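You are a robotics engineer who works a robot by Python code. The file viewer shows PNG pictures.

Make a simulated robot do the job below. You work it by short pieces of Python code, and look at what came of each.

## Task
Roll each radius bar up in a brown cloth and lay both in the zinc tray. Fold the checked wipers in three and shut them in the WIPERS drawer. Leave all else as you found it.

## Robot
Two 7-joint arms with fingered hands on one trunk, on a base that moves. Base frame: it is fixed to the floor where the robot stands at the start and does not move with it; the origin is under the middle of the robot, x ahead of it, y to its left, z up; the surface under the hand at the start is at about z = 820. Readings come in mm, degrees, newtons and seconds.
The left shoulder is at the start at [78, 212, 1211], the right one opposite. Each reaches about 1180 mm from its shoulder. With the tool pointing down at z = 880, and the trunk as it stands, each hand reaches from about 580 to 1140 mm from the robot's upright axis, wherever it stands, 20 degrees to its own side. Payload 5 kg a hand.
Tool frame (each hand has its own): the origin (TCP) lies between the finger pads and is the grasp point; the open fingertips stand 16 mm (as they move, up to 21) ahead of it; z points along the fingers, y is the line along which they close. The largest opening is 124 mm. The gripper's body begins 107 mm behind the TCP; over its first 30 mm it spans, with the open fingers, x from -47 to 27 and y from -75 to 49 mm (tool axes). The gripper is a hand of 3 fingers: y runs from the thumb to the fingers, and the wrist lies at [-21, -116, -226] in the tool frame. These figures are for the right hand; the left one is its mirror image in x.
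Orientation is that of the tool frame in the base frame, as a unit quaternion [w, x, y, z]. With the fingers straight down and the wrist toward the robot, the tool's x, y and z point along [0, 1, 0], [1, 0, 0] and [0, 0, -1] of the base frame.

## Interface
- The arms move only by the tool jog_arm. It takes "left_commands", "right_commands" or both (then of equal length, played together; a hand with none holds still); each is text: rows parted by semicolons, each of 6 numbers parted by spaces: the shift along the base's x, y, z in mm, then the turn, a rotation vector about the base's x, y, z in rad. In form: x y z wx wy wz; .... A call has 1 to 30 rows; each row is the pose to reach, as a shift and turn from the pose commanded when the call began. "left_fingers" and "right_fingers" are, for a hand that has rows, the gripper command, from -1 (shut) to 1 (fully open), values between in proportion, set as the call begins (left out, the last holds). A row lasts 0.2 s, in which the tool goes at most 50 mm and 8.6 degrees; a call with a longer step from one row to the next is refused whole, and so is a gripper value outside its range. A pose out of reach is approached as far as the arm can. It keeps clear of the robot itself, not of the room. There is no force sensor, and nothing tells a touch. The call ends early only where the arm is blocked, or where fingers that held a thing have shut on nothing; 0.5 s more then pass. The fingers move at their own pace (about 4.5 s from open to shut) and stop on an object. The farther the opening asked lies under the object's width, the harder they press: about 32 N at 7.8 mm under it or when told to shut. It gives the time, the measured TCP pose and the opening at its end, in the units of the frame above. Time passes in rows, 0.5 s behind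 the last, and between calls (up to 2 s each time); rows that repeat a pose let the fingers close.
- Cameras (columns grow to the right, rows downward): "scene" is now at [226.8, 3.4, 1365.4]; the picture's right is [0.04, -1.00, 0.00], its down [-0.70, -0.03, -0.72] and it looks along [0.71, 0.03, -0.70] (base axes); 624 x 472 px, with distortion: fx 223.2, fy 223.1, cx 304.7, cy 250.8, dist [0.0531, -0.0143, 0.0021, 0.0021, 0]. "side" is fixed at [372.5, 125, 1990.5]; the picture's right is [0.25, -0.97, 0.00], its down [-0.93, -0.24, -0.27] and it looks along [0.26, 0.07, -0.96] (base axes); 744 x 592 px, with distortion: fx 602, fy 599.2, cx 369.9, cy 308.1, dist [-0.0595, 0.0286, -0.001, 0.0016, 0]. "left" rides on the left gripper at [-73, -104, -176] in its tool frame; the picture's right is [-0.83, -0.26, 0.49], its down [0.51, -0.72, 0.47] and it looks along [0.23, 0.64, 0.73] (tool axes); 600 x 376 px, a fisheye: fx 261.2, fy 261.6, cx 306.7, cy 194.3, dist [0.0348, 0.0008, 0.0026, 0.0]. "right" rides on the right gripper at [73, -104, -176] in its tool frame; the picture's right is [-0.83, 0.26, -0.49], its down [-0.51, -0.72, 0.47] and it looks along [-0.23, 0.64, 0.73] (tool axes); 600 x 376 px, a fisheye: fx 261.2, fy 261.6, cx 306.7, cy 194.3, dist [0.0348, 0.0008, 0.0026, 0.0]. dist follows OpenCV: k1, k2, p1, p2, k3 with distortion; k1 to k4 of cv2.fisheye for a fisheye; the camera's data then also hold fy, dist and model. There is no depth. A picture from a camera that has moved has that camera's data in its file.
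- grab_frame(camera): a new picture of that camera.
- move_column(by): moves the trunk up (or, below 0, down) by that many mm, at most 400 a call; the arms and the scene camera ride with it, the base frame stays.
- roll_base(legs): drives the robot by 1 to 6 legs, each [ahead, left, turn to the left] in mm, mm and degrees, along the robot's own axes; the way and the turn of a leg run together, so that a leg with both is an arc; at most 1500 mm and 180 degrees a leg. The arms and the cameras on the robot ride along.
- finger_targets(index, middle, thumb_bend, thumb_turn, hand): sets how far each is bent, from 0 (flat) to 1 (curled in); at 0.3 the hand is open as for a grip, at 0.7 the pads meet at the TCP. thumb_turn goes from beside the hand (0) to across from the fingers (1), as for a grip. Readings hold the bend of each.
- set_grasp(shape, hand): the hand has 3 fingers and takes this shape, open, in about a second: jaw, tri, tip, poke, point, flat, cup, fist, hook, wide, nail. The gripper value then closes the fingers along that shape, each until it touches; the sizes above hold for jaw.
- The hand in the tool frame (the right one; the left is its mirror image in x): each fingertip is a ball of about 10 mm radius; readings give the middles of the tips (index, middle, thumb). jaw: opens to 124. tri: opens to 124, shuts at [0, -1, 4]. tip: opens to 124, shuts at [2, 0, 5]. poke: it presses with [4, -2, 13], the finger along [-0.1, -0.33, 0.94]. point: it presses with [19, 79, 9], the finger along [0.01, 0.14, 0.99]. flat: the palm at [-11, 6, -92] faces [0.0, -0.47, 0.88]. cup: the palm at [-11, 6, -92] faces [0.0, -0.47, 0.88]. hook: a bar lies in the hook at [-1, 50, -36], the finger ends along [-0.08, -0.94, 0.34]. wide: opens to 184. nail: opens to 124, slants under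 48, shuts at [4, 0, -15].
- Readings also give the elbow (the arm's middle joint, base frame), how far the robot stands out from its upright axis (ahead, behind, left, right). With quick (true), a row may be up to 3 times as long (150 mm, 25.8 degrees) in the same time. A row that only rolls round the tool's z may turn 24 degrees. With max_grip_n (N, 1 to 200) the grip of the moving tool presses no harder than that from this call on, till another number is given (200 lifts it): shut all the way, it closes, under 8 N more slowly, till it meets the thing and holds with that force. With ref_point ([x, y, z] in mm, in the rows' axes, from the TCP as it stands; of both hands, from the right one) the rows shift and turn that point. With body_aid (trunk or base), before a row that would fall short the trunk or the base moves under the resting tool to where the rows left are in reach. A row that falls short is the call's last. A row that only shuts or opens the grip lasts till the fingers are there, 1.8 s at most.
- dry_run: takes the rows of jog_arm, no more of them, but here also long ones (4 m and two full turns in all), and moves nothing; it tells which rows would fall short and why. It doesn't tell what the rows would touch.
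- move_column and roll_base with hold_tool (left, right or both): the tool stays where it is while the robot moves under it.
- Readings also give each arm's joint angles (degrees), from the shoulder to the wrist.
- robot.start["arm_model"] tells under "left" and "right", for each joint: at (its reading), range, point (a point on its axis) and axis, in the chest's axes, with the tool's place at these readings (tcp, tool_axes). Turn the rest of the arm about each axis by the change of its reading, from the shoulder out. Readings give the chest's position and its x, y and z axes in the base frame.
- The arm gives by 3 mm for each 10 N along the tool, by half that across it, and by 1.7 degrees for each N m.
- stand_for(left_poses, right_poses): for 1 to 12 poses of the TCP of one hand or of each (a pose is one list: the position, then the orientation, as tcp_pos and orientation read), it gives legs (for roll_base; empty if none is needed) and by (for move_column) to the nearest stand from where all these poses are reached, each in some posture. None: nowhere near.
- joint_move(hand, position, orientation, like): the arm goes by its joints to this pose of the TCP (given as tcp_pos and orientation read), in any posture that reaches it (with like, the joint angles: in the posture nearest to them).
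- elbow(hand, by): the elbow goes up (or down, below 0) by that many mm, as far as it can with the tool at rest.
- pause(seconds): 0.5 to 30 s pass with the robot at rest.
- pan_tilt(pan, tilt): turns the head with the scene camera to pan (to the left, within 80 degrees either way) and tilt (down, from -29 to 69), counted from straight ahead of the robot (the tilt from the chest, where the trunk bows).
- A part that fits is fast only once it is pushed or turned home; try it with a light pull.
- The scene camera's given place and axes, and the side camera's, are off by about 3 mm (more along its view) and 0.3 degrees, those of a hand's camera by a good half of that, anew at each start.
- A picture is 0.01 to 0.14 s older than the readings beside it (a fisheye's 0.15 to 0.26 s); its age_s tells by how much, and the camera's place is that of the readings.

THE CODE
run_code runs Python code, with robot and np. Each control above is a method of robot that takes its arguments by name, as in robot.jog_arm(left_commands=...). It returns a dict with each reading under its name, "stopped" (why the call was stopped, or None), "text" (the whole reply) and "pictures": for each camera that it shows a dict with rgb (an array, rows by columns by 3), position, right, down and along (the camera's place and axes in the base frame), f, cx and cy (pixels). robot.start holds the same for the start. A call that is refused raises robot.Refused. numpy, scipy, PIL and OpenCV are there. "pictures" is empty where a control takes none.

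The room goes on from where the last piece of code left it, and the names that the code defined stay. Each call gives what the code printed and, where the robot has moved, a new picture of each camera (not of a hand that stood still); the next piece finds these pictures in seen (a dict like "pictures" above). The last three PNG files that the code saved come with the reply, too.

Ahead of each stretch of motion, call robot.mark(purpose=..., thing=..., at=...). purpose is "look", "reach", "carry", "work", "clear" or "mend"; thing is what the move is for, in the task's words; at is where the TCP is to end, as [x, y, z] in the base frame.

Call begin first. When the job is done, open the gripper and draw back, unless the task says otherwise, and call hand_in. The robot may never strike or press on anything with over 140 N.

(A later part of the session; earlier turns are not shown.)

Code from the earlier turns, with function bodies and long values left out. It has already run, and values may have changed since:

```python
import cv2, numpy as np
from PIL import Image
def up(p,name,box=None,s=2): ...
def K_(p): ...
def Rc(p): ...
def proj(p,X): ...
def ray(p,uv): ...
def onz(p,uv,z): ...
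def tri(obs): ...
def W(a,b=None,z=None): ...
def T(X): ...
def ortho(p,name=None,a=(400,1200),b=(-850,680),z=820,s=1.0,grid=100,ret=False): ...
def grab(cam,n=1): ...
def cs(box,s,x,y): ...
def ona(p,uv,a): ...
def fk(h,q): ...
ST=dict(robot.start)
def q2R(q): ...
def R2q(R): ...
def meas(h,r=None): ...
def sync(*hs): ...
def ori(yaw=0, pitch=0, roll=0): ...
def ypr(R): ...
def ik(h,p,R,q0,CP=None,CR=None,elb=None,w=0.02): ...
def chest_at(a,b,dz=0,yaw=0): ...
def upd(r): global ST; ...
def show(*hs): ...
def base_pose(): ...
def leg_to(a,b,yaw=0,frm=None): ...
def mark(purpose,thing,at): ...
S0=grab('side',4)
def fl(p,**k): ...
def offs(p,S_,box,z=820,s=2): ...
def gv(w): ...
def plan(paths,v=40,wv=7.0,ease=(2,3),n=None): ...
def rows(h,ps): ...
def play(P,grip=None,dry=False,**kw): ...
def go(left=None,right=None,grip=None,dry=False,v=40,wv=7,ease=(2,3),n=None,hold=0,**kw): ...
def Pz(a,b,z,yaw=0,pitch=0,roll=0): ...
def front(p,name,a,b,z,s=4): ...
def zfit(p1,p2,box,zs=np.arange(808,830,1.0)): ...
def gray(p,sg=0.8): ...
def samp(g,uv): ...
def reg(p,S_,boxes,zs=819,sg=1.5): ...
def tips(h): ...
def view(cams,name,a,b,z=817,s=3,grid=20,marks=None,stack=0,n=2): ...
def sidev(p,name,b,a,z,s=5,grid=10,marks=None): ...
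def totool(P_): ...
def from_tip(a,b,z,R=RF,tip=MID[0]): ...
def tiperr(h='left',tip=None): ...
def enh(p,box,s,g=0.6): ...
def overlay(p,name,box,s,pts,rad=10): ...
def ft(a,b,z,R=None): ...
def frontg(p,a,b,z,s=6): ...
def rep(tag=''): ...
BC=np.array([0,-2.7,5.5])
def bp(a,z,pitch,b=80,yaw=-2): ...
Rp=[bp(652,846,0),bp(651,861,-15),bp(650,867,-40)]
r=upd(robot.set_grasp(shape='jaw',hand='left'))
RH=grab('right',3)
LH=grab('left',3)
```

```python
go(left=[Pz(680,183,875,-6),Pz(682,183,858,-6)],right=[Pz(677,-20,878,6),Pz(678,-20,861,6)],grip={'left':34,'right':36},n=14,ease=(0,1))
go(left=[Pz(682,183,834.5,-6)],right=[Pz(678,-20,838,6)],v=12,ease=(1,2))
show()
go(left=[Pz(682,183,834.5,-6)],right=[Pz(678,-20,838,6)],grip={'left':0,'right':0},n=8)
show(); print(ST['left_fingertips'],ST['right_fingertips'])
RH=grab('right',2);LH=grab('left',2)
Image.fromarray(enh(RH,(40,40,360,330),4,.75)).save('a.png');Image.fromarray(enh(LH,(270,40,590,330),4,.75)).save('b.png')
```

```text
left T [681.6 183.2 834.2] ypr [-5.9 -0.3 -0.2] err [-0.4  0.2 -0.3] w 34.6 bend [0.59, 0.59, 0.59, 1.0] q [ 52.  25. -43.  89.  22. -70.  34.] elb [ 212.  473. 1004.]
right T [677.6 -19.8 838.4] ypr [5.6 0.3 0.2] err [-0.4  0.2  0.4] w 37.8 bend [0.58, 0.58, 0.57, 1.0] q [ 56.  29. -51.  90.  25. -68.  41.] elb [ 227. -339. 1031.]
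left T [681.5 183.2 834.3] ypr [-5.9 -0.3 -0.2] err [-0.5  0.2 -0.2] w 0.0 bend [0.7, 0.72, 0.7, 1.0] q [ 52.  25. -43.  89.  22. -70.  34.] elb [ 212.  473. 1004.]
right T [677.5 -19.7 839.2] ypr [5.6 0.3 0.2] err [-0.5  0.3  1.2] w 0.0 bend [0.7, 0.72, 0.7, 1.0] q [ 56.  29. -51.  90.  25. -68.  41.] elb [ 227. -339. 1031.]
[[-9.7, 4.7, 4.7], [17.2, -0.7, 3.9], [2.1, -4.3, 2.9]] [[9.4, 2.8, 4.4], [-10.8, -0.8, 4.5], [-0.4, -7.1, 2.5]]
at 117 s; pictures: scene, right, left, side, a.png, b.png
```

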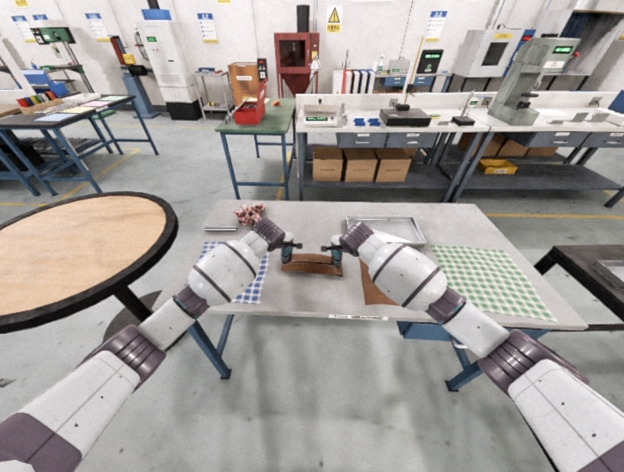

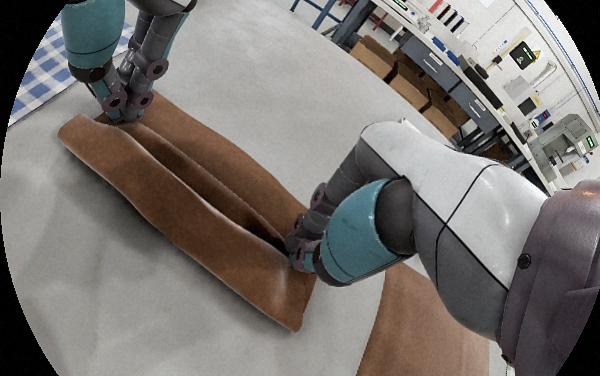

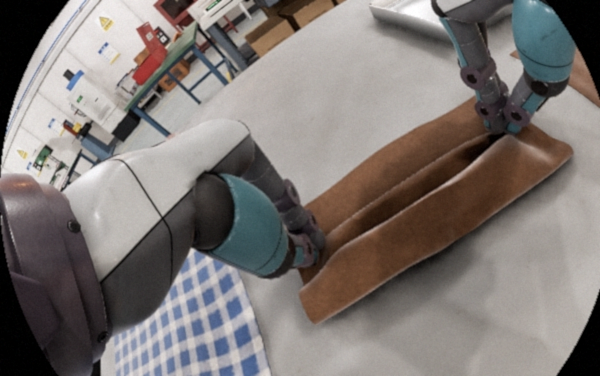

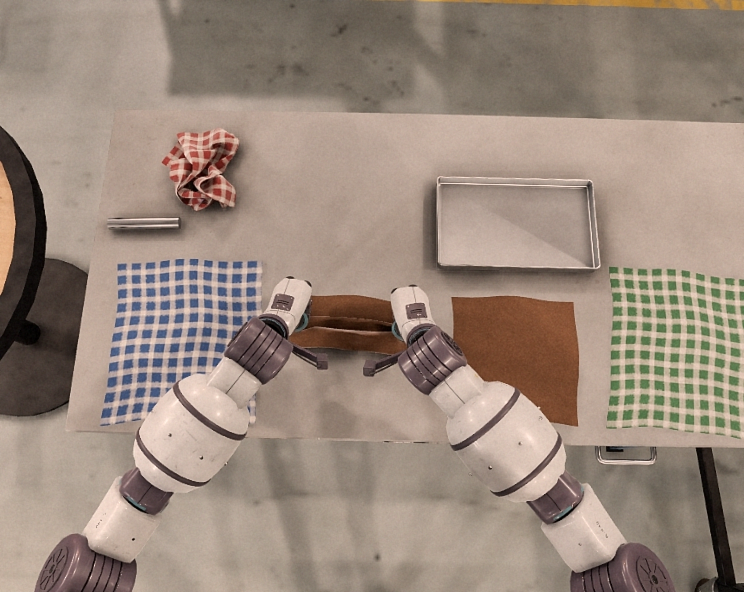

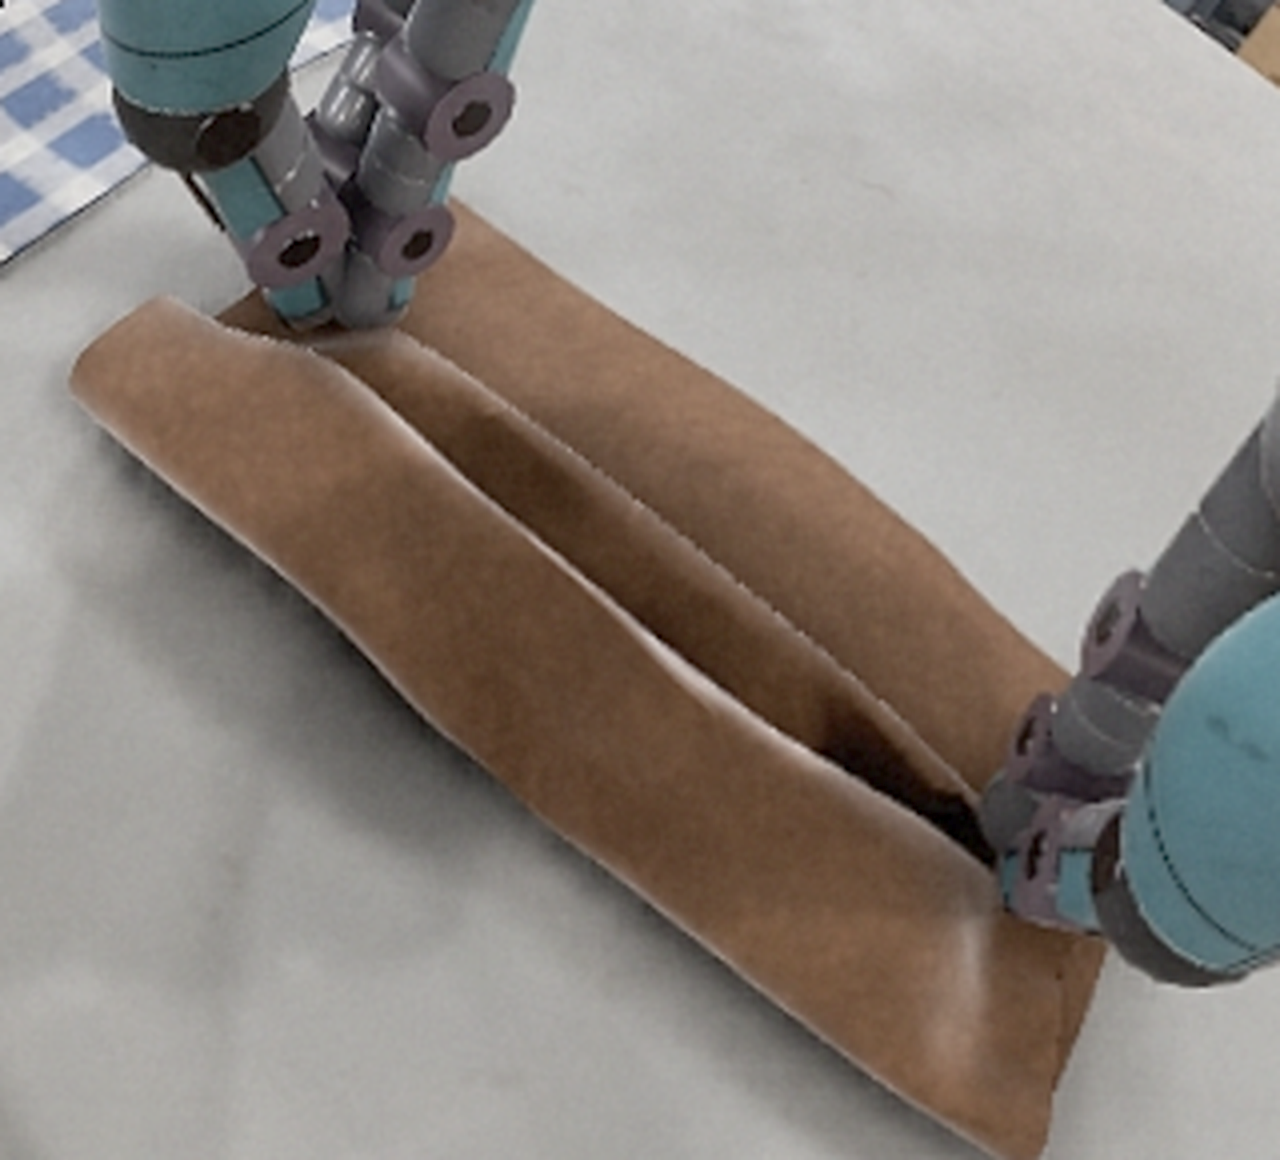

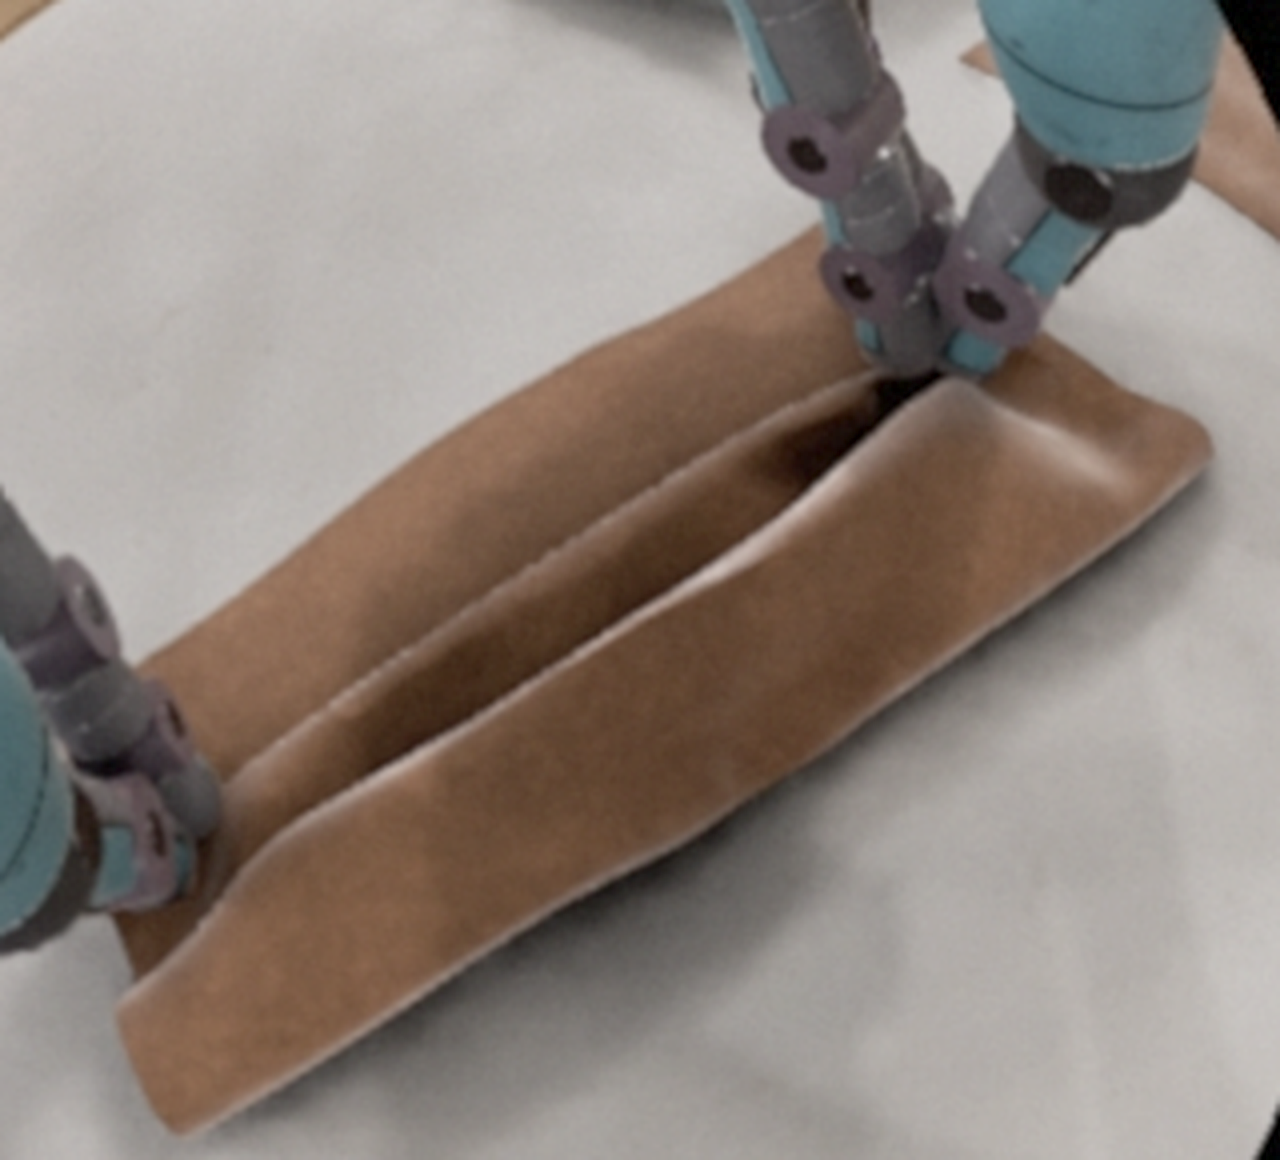

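```python
go(left=[Pz(681,183,860,-6)],right=[Pz(677,-20,863,6)],v=9,ease=(1,1))
show(); print(ST['left_fingertips'],ST['right_fingertips'])
RH=grab('right',2);LH=grab('left',2)
Image.fromarray(enh(RH,(40,40,360,330),4,.75)).save('a.png');Image.fromarray(enh(LH,(270,40,590,330),4,.75)).save('b.png')
```

```text
left T [680.5 182.9 859.2] ypr [-5.9 -0.3 -0.2] err [-0.5 -0.1 -0.8] w 0.0 bend [0.7, 0.71, 0.7, 1.0] q [ 53.  26. -43.  91.  23. -72.  34.] elb [ 216.  476. 1009.]
right T [676.3 -19.5 863.1] ypr [5.6 0.3 0.2] err [-0.7  0.5  0.1] w 0.0 bend [0.7, 0.71, 0.7, 1.0] q [ 57.  29. -51.  92.  26. -71.  41.] elb [ 231. -342. 1037.]
[[-8.5, 6.5, 5.9], [16.7, 4.5, 4.4], [0.1, -7.6, 3.1]] [[9.0, 5.9, 6.0], [-14.9, 3.5, 5.0], [-1.4, -7.5, 2.6]]
at 118 s; pictures: scene, right, left, side, a.png, b.png
```

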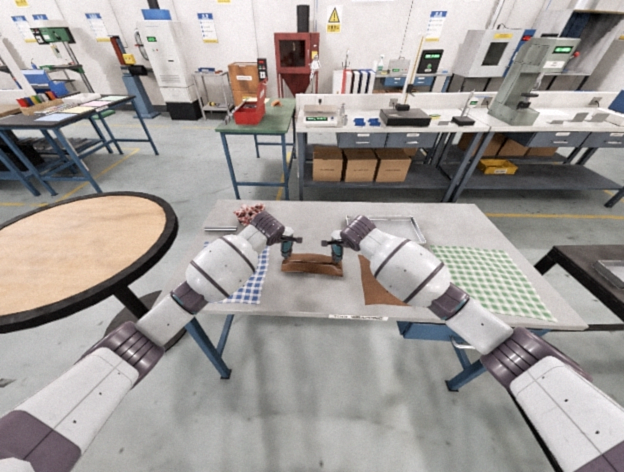

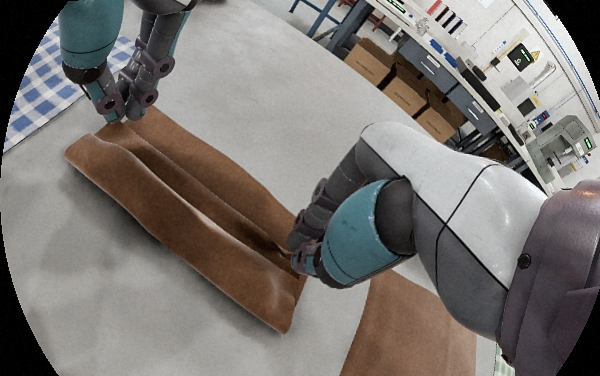

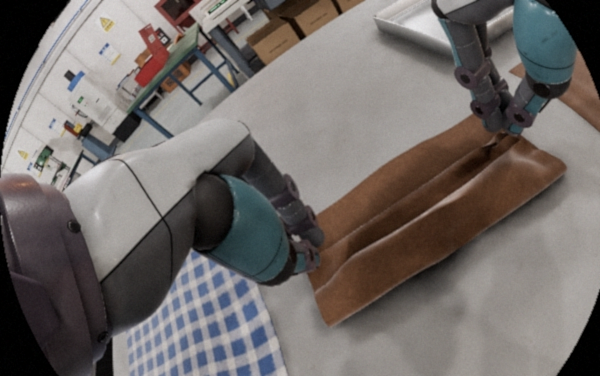

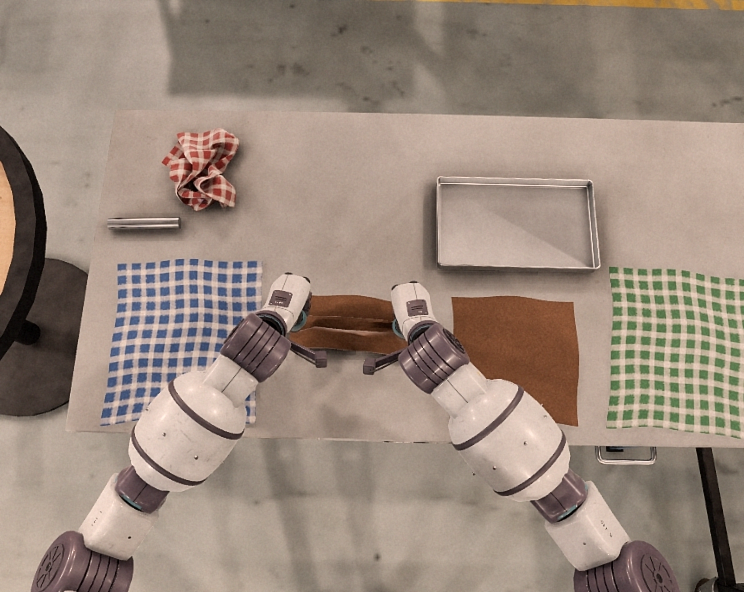

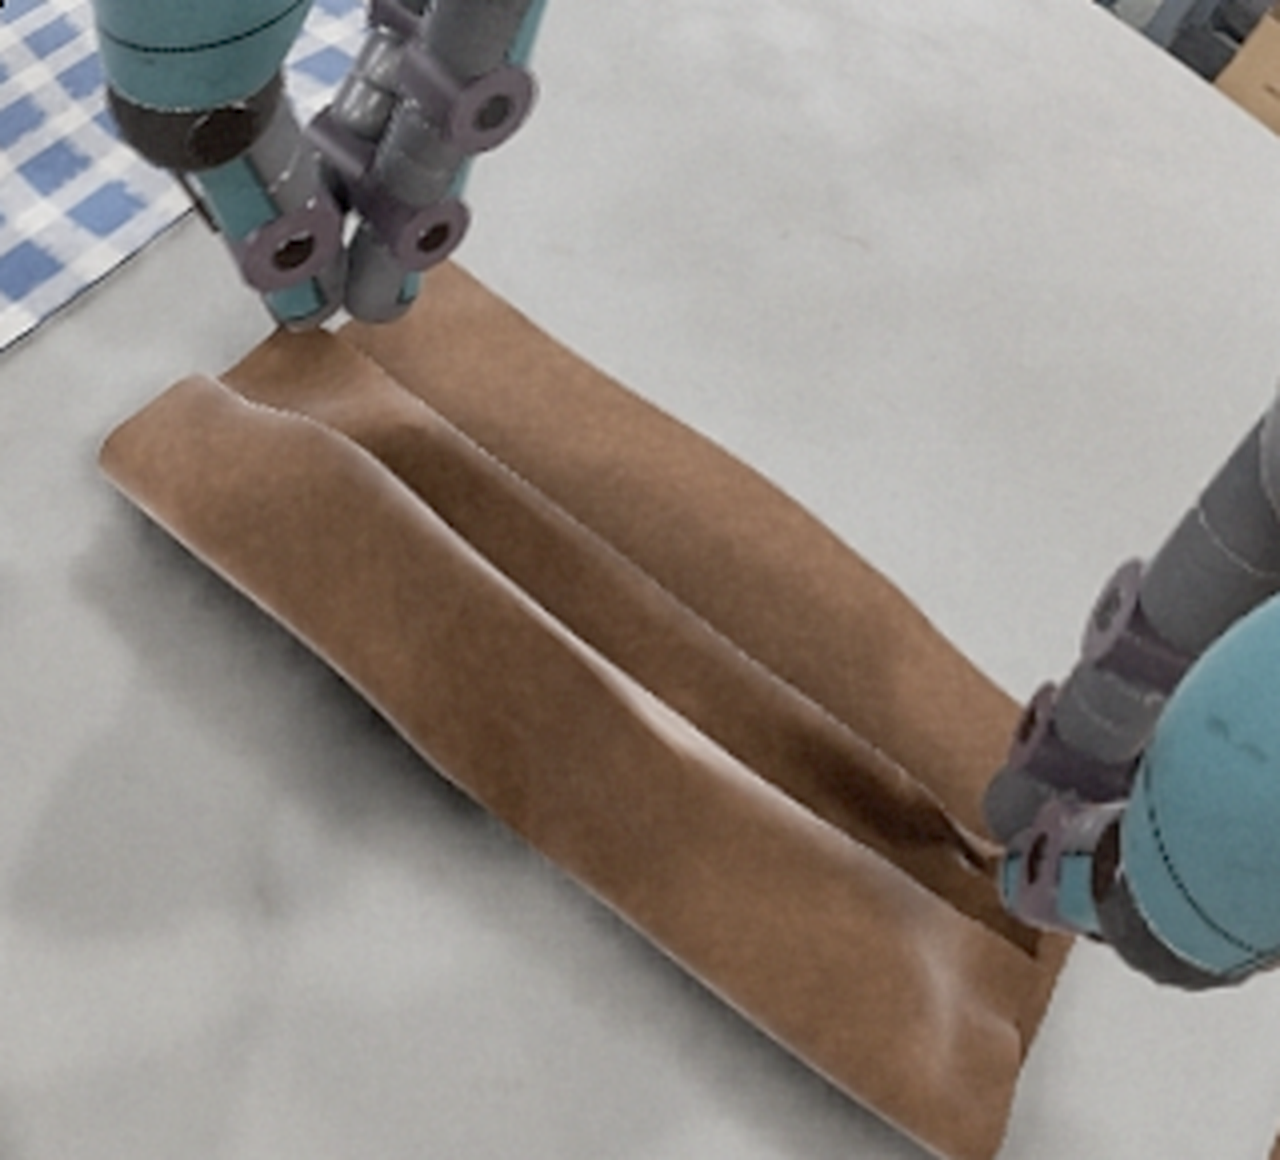

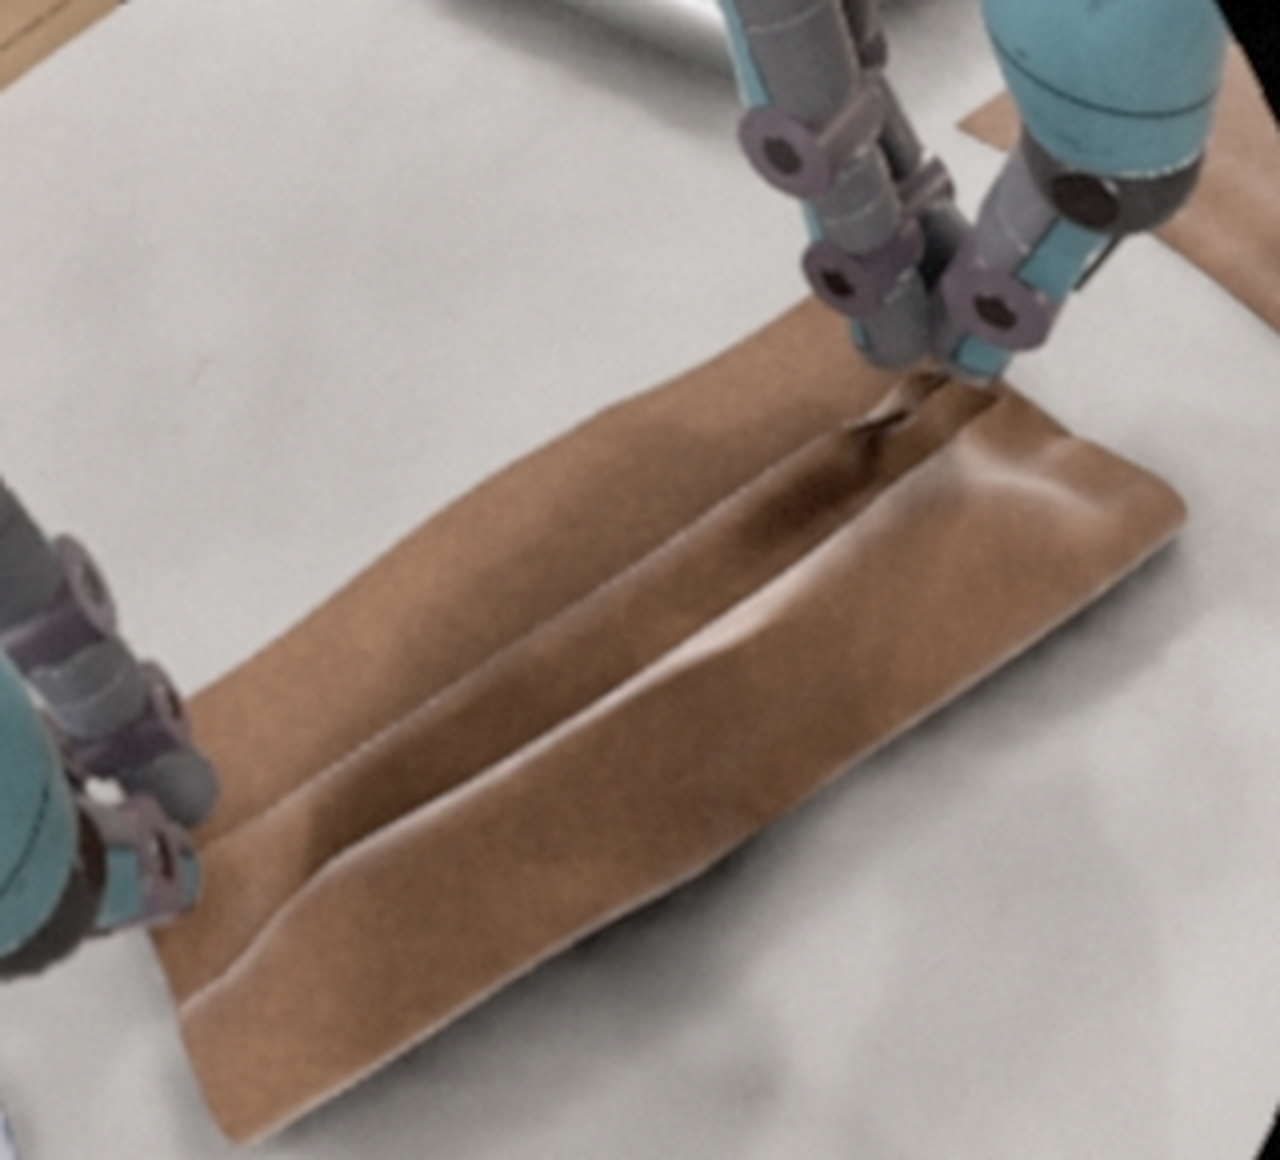

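```python
import inspect
show()
```

```text
left T [680.5 182.9 859.2] ypr [-5.9 -0.3 -0.2] err [-0.5 -0.1 -0.8] w 0.0 bend [0.7, 0.71, 0.7, 1.0] q [ 53.  26. -43.  91.  23. -72.  34.] elb [ 216.  476. 1009.]
right T [676.3 -19.5 863.1] ypr [5.6 0.3 0.2] err [-0.7  0.5  0.1] w 0.0 bend [0.7, 0.71, 0.7, 1.0] q [ 57.  29. -51.  92.  26. -71.  41.] elb [ 231. -342. 1037.]
at 118 s; pictures: none, as the robot has not moved
```

```python
ps=grab('side',4); pc=grab('scene',4); pl=grab('left',3); pr=grab('right',3)
up(ps,'s.png',s=1.6)
Image.fromarray(np.concatenate([enh(pl,(0,0,600,376),1.6,.8),enh(pr,(0,0,600,376),1.6,.8)],0)).save('h.png')
view([ps,pc],'v.png',(540,800),(-90,250),s=2.5,grid=20)
```

```text
at 118 s; pictures: s.png, h.png, v.png
```

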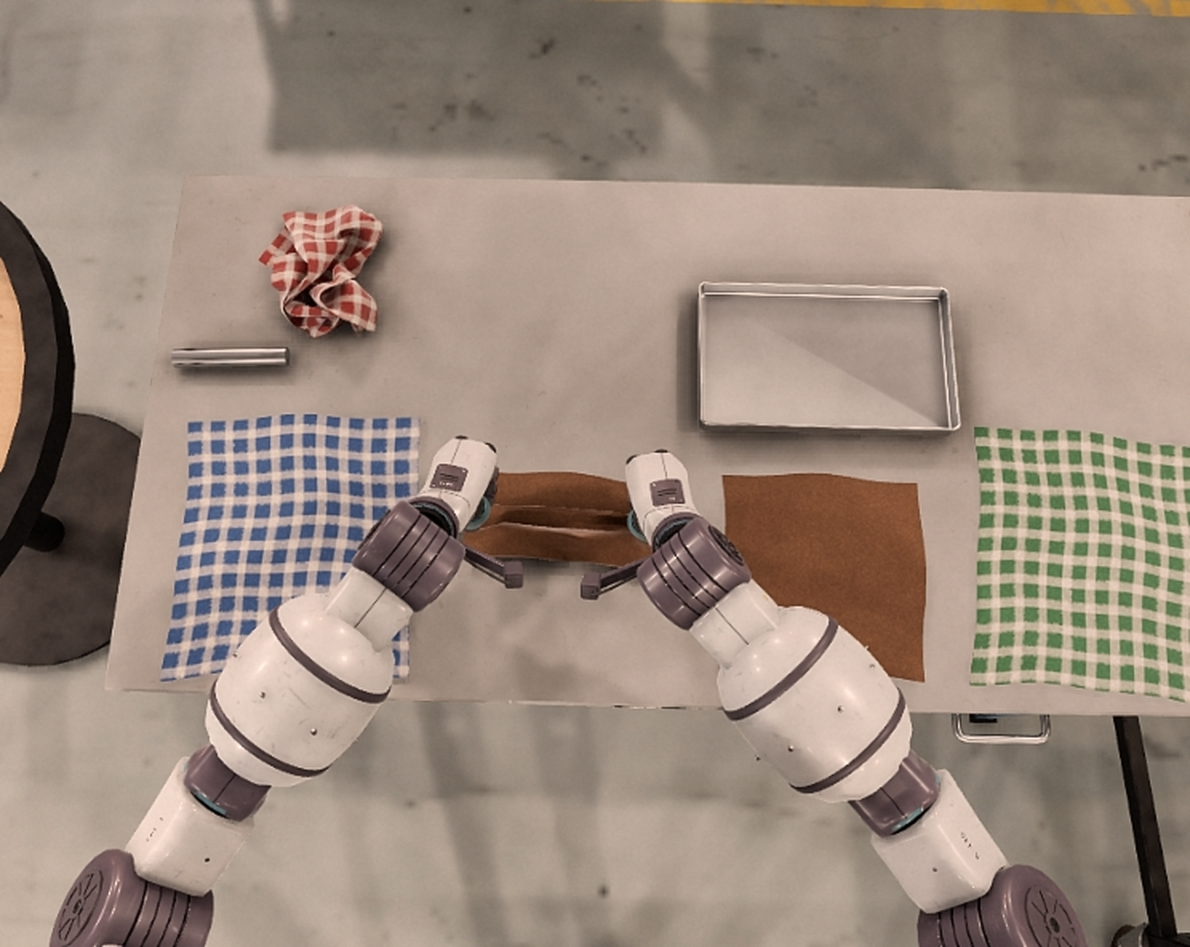

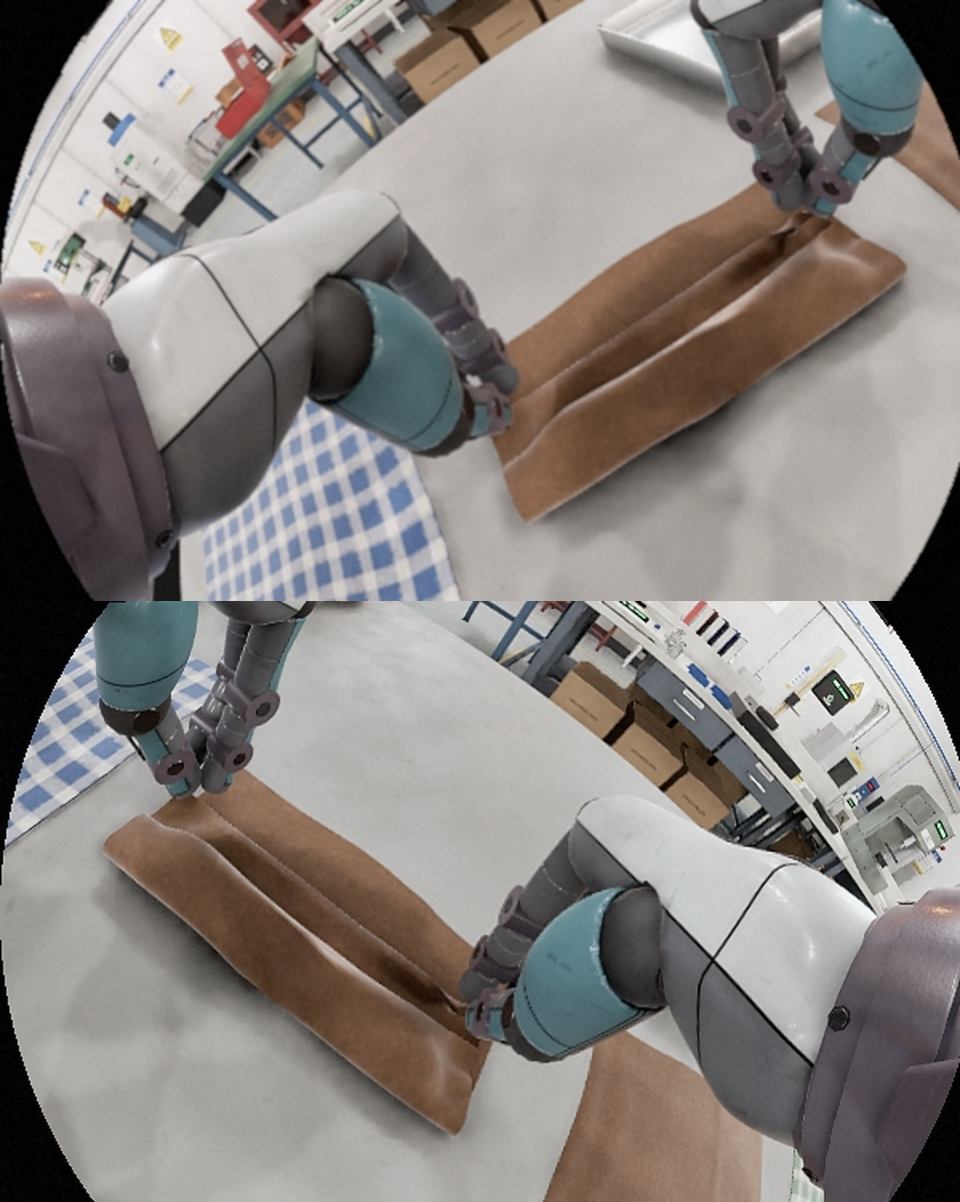

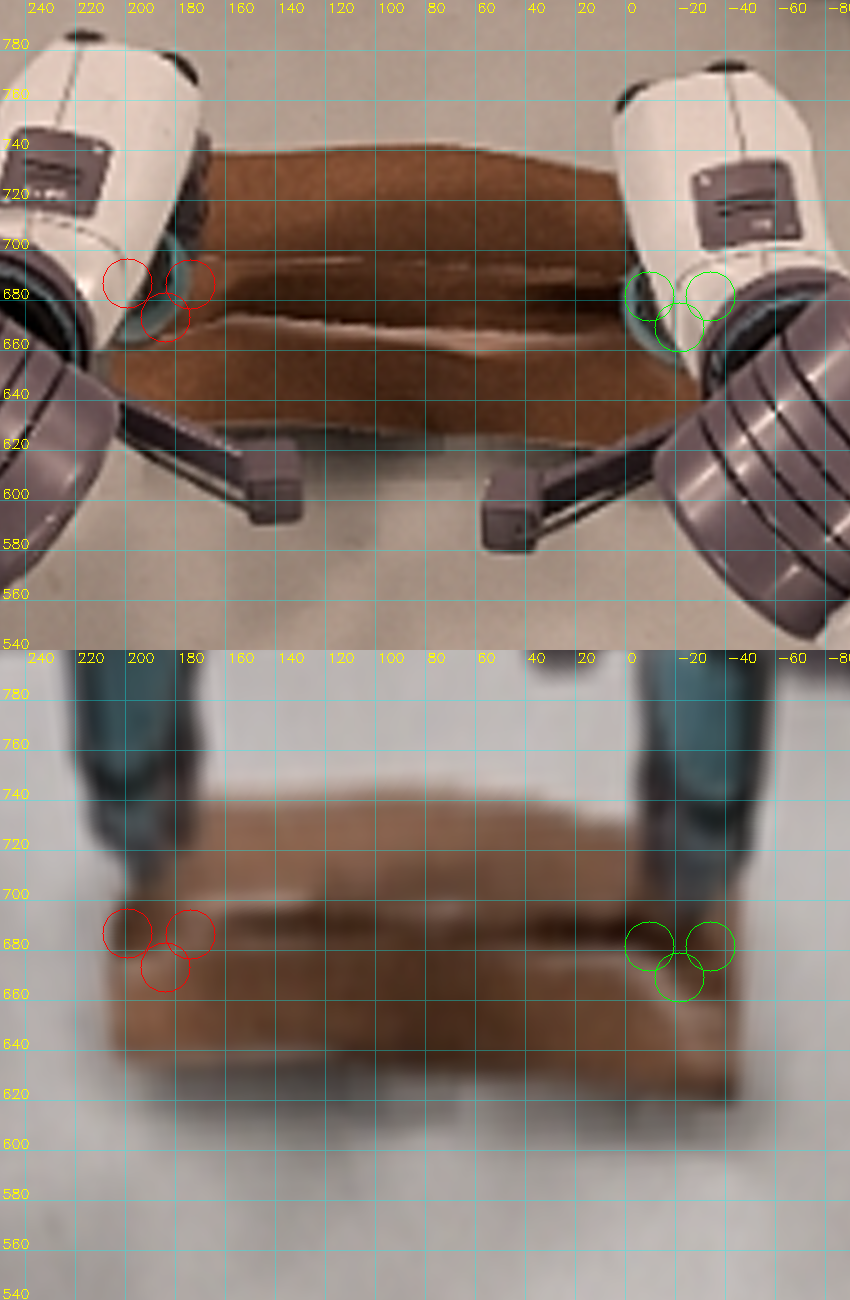

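```python
np.set_printoptions(precision=1,suppress=True,linewidth=160)
for h,sg in (('left',1),('right',-1)):
  for yaw in (45,70,90):
    q=np.array(ST[h+'_joint angles']); e0=ST[h+'_elbow'][2]
    for (a,z) in ((725,833),(690,935),(580,990),(480,850)):
        p,R=Pz(a,80+sg*90,z,-sg*yaw,0,0)
        q,err,pts=ik(h,p,R,q,elb=e0+z-860)
        print(h,yaw,a,z,'q',np.round(q),'err %.1f'%err,'elb',T(pts[3]).round(0),'wrist',T(pts[5]).round(0))
```

```text
left 45 725 833 q [ 52.  11. -19.  72.  39. -72. -31.] err 0.0 elb [233. 367. 983.] wrist [ 658.  267. 1058.]
left 45 690 935 q [ 64.  31. -48.  86.  58. -66.  -7.] err 0.0 elb [ 263.  513. 1084.] wrist [ 623.  267. 1160.]
left 45 580 990 q [ 68.  44. -58. 108.  61. -65.  10.] err 0.0 elb [ 231.  599. 1139.] wrist [ 513.  267. 1215.]
left 45 480 850 q [ 38.  39. -41. 115.  44. -66.   3.] err 0.0 elb [103. 574. 999.] wrist [ 413.  267. 1075.]
left 70 725 833 q [ 56.   0.  -2.  61.  36. -87. -66.] err 0.0 elb [ 266.  294. 1005.] wrist [ 706.  286. 1058.]
left 70 690 935 q [ 66.  26. -43.  77.  72. -74. -40.] err 0.0 elb [ 281.  482. 1083.] wrist [ 671.  286. 1160.]
left 70 580 990 q [ 69.  42. -56. 100.  80. -68. -24.] err 0.0 elb [ 244.  586. 1139.] wrist [ 561.  286. 1215.]
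left 70 480 850 q [ 41.  37. -38. 108.  63. -70. -28.] err 0.0 elb [122. 562. 999.] wrist [ 461.  286. 1075.]
left 90 725 833 q [ 63.  -0.  -1.  48.  38. -94. -86.] err 0.0 elb [ 303.  290. 1047.] wrist [ 746.  286. 1058.]
left 90 690 935 q [ 67.  20. -37.  67.  75. -87. -63.] err 0.0 elb [ 302.  436. 1083.] wrist [ 711.  286. 1160.]
left 90 580 990 q [ 71.  38. -55.  93.  91. -76. -47.] err 0.0 elb [ 264.  562. 1139.] wrist [ 601.  286. 1215.]
left 90 480 850 q [ 44.  34. -38. 102.  73. -79. -50.] err 0.0 elb [148. 541. 999.] wrist [ 501.  286. 1075.]
right 45 725 833 q [ 55.  18. -32.  72.  48. -66. -24.] err 0.0 elb [ 246. -263. 1010.] wrist [ 658. -107. 1058.]
right 45 690 935 q [ 69.  33. -55.  86.  62. -62.  -4.] err 0.0 elb [ 271. -372. 1112.] wrist [ 623. -107. 1160.]
right 45 580 990 q [ 73.  45. -64. 108.  62. -62.  12.] err 0.0 elb [ 238. -451. 1167.] wrist [ 513. -107. 1215.]
right 45 480 850 q [ 43.  43. -48. 115.  45. -63.   8.] err 0.0 elb [ 121. -437. 1027.] wrist [ 413. -107. 1075.]
right 70 725 833 q [ 57.   7. -14.  61.  47. -82. -60.] err 0.0 elb [ 269. -185. 1012.] wrist [ 705. -126. 1058.]
right 70 690 935 q [ 70.  30. -52.  77.  78. -69. -39.] err 0.0 elb [ 288. -345. 1111.] wrist [ 671. -126. 1160.]
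right 70 580 990 q [ 74.  44. -63. 100.  83. -63. -23.] err 0.0 elb [ 250. -439. 1167.] wrist [ 561. -126. 1215.]
right 70 480 850 q [ 45.  41. -45. 108.  65. -65. -26.] err 0.0 elb [ 138. -426. 1027.] wrist [ 460. -126. 1075.]
right 90 725 833 q [ 63.   0.  -1.  48.  38. -94. -85.] err 0.0 elb [ 303. -133. 1047.] wrist [ 746. -126. 1058.]
right 90 690 935 q [ 71.  24. -47.  67.  83. -82. -62.] err 0.0 elb [ 309. -305. 1111.] wrist [ 711. -126. 1160.]
right 90 580 990 q [ 76.  40. -62.  93.  94. -72. -47.] err 0.0 elb [ 270. -416. 1167.] wrist [ 601. -126. 1215.]
right 90 480 850 q [ 48.  38. -45. 102.  77. -74. -49.] err 0.0 elb [ 162. -406. 1027.] wrist [ 501. -126. 1075.]
at 118 s; pictures: none, as the robot has not moved
```

```python
PL=Pz(720,173.5,856,-90,0.5); PR=Pz(713,-13.5,859,90,0.5)
mark('reach','brown cloth (far corners)',W(720,173.5,830))
go(left=[Pz(703,180,868,-50,0),PL],right=[Pz(697,-18,871,50,0),PR],grip={'left':35,'right':35},v=40,wv=7.5)
show()
pl=grab('left',3); pr=grab('right',3)
Image.fromarray(np.concatenate([enh(pl,(0,0,600,376),1.6,.8),enh(pr,(0,0,600,376),1.6,.8)],0)).save('h.png')
view([pl],'vl.png',(640,780),(90,240),z=817,s=5,grid=10)
view([pr],'vr.png',(640,780),(-80,70),z=820,s=5,grid=10)
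print(T(tips('left')),T(tips('right')))
```

```text
left T [718.9 172.7 855.7] ypr [-89.9   0.2  -0. ] err [-1.1 -0.8 -0.3] w 35.8 bend [0.59, 0.59, 0.58, 1.0] q [ 71.  19. -48.  53.  83. -78. -73.] elb [ 318.  423. 1102.]
right T [712.6 -13.3 860.2] ypr [89.7  0.6  0.3] err [-0.4  0.2  1.2] w 35.5 bend [0.58, 0.59, 0.58, 1.0] q [ 72.  22. -54.  55.  88. -75. -71.] elb [ 319. -283. 1114.]
[[710.1 146.1 851. ]
 [735.  146.5 850.6]
 [718.  201.9 852.2]] [[703.2  14.4 855.9]
 [728.1  13.1 855.4]
 [712.2 -42.3 856.8]]
at 122 s; pictures: scene, right, left, side, h.png, vl.png, vr.png
```

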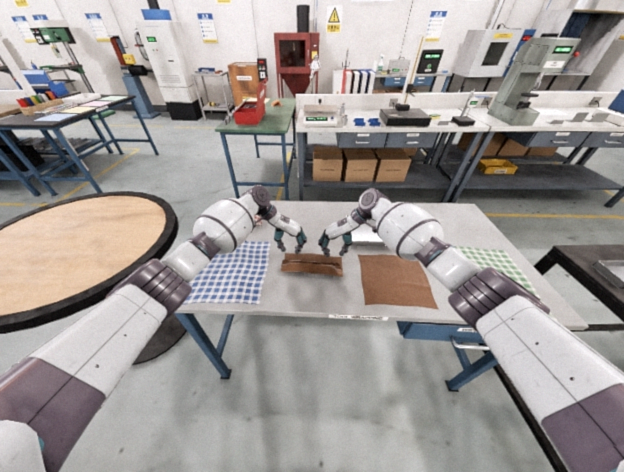

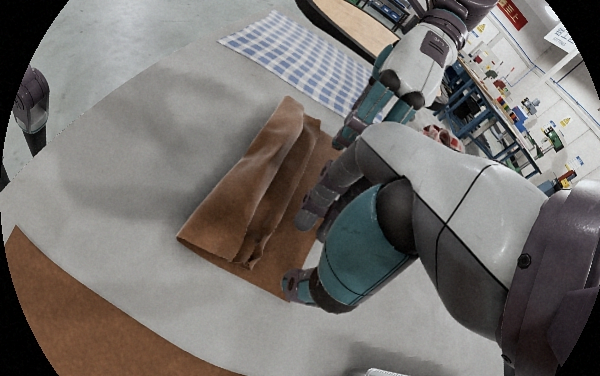

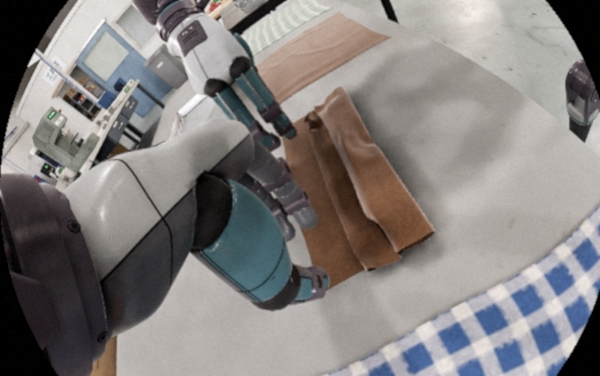

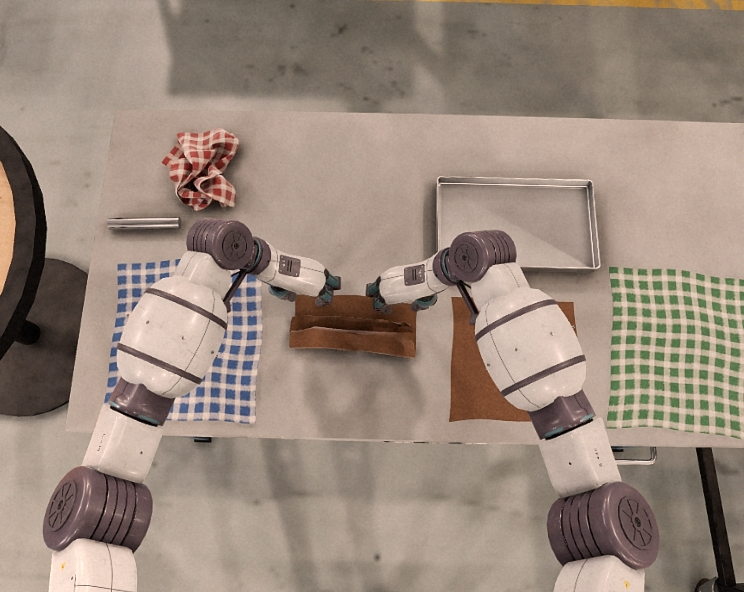

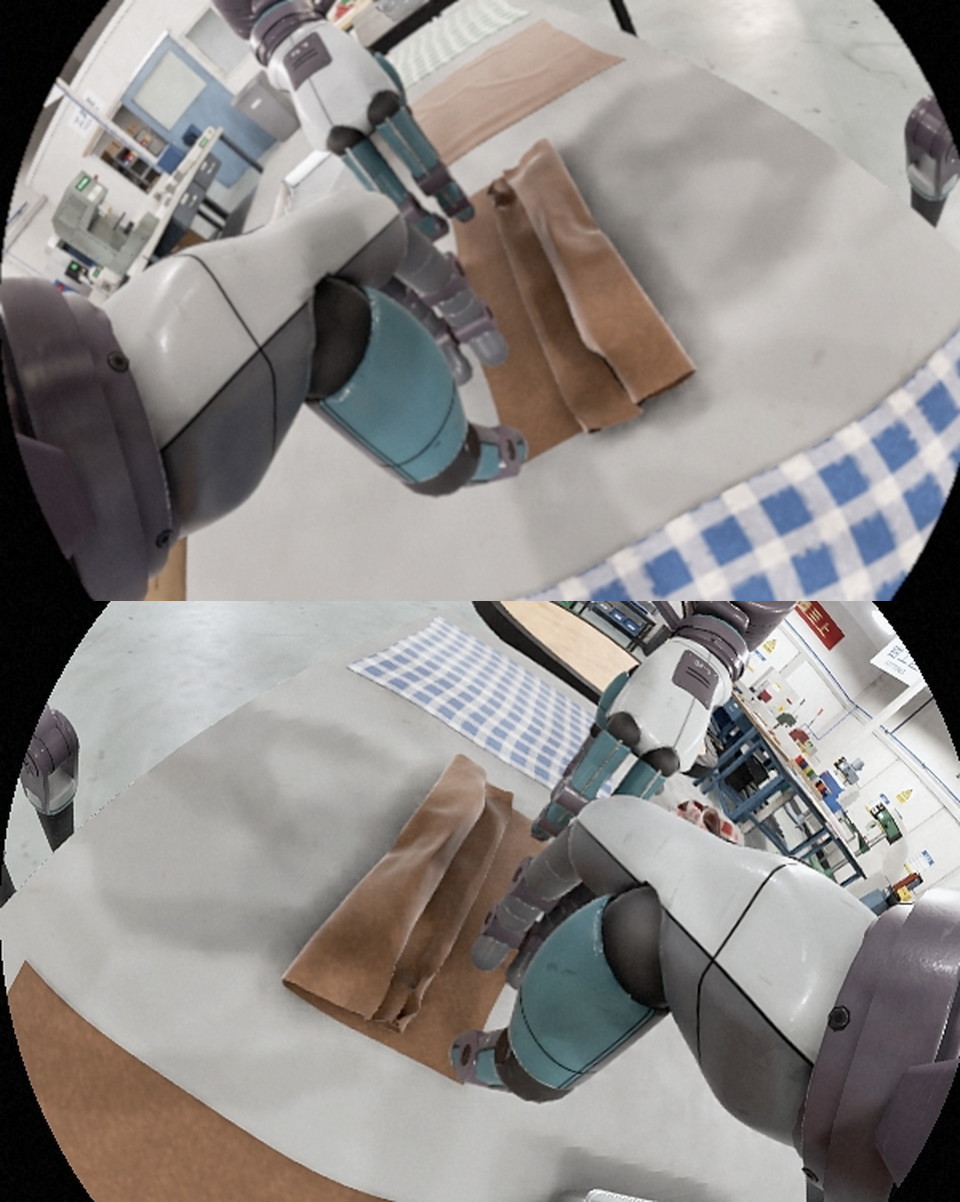

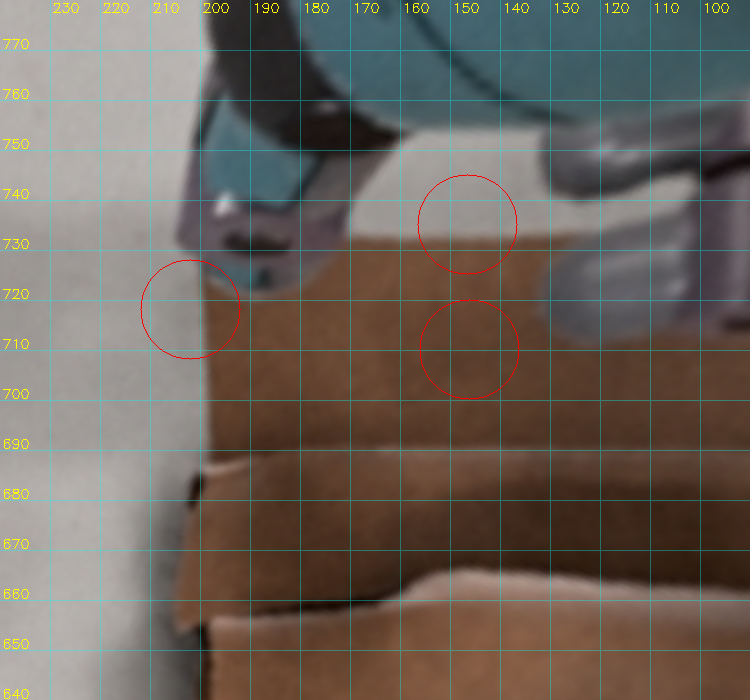

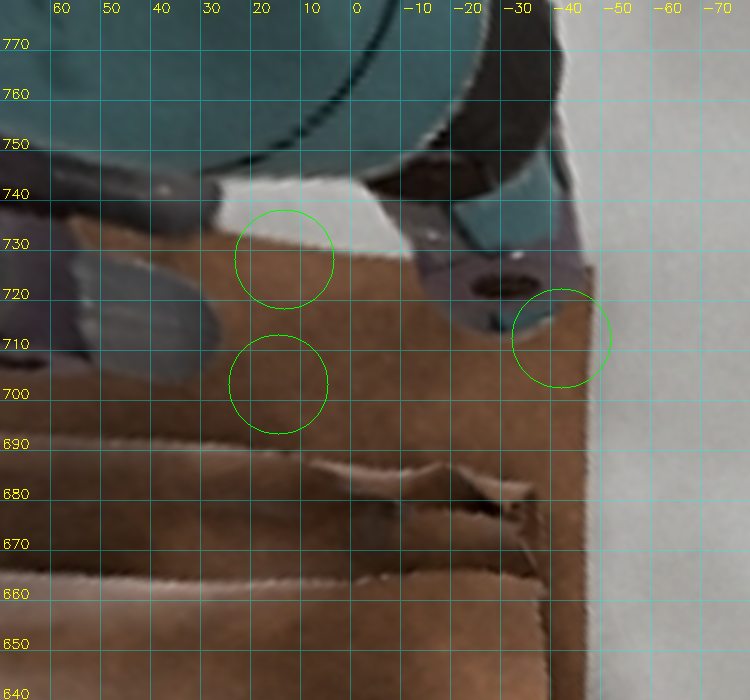

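```python
print(reg(pl,S0,[(540,720,250,340)]))
print(reg(pl,S0,[(540,720,250,340),(480,700,-135,-100)]))
print(reg(pr,S0,[(480,760,-135,-100),(480,700,250,400)]))
print(reg(pr,S0,[(480,760,-135,-100),(475,505,-200,-110),(725,760,-200,-110)]))
view([pl,pr],'v.png',(430,830),(-250,450),z=818,s=1.5,grid=50)
```

```text
da -6.2 db 0.4 z 817.2 rot 0.02 rms 0.85
da -6.5 db 0.6 z 814.8 rot 0.04 rms 0.87
da -4.0 db 12.8 z 810.4 rot -0.07 rms 0.85
da -15.2 db -0.4 z 796.7 rot -0.73 rms 1.22
at 122 s; pictures: v.png
```

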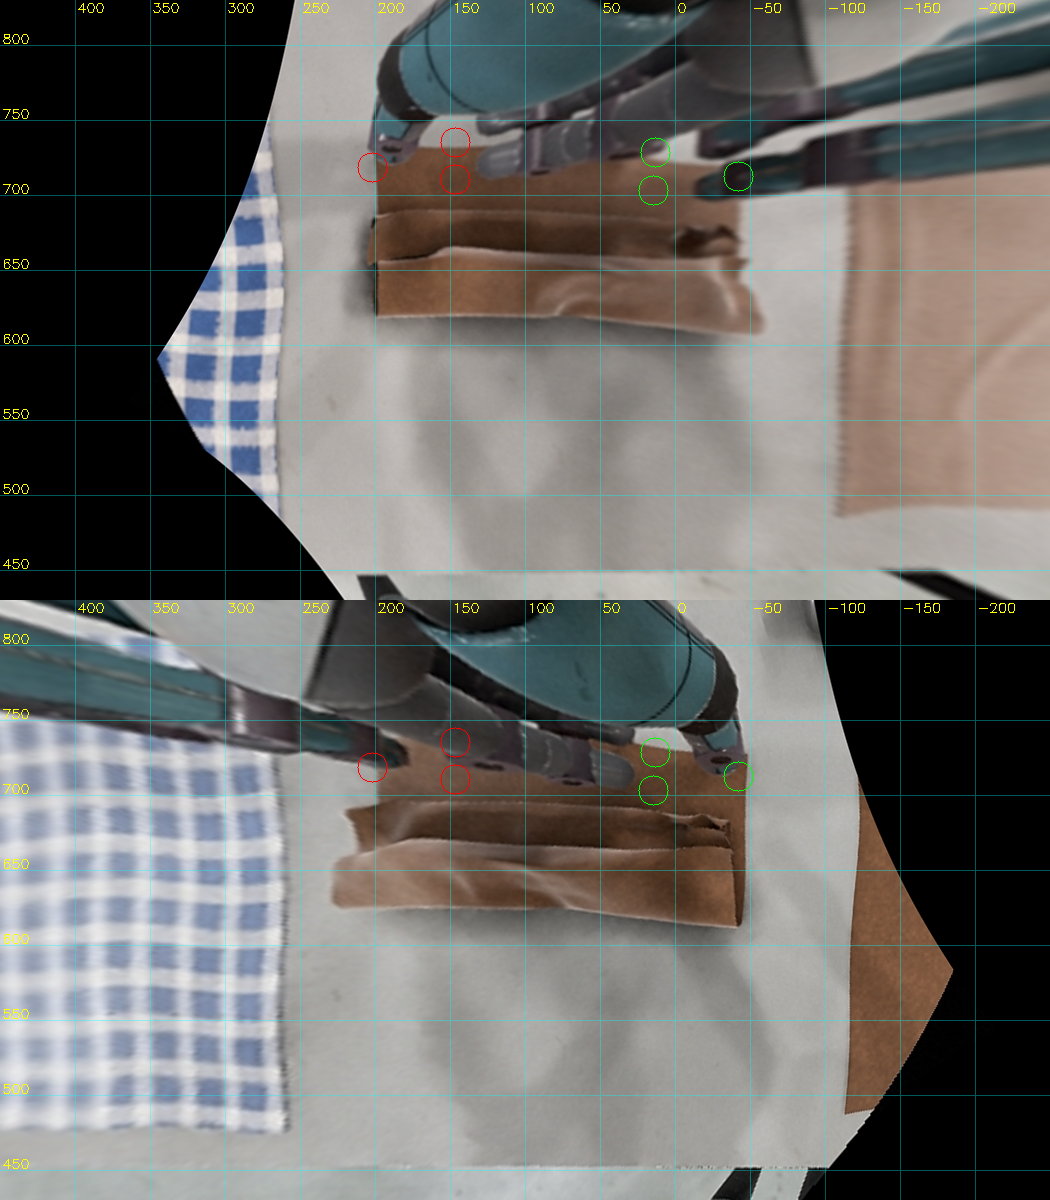

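```python
go(left=[Pz(723,167.5,830.5,-90,0.7)],right=[Pz(717,-14.5,833.5,90,0.5)],v=12,ease=(1,2))
show(); print(T(tips('left')),T(tips('right')))
```

```text
left T [721.9 167.3 830.8] ypr [-89.9   0.2  -0. ] err [-1.1 -0.2  0.3] w 35.8 bend [0.59, 0.59, 0.58, 1.0] q [ 70.  17. -48.  49.  82. -76. -75.] elb [ 320.  408. 1098.]
right T [715.6 -13.9 836.6] ypr [89.7  0.5  0.2] err [-1.4  0.6  3.1] w 35.5 bend [0.58, 0.59, 0.58, 1.0] q [ 72.  21. -55.  52.  89. -74. -74.] elb [ 321. -273. 1110.]
[[713.2 140.7 826.1]
 [738.1 141.1 825.7]
 [721.1 196.5 827.3]] [[706.2  13.7 832.3]
 [731.1  12.5 831.8]
 [715.3 -42.9 833.3]]
at 123 s; pictures: scene, right, left, side
```

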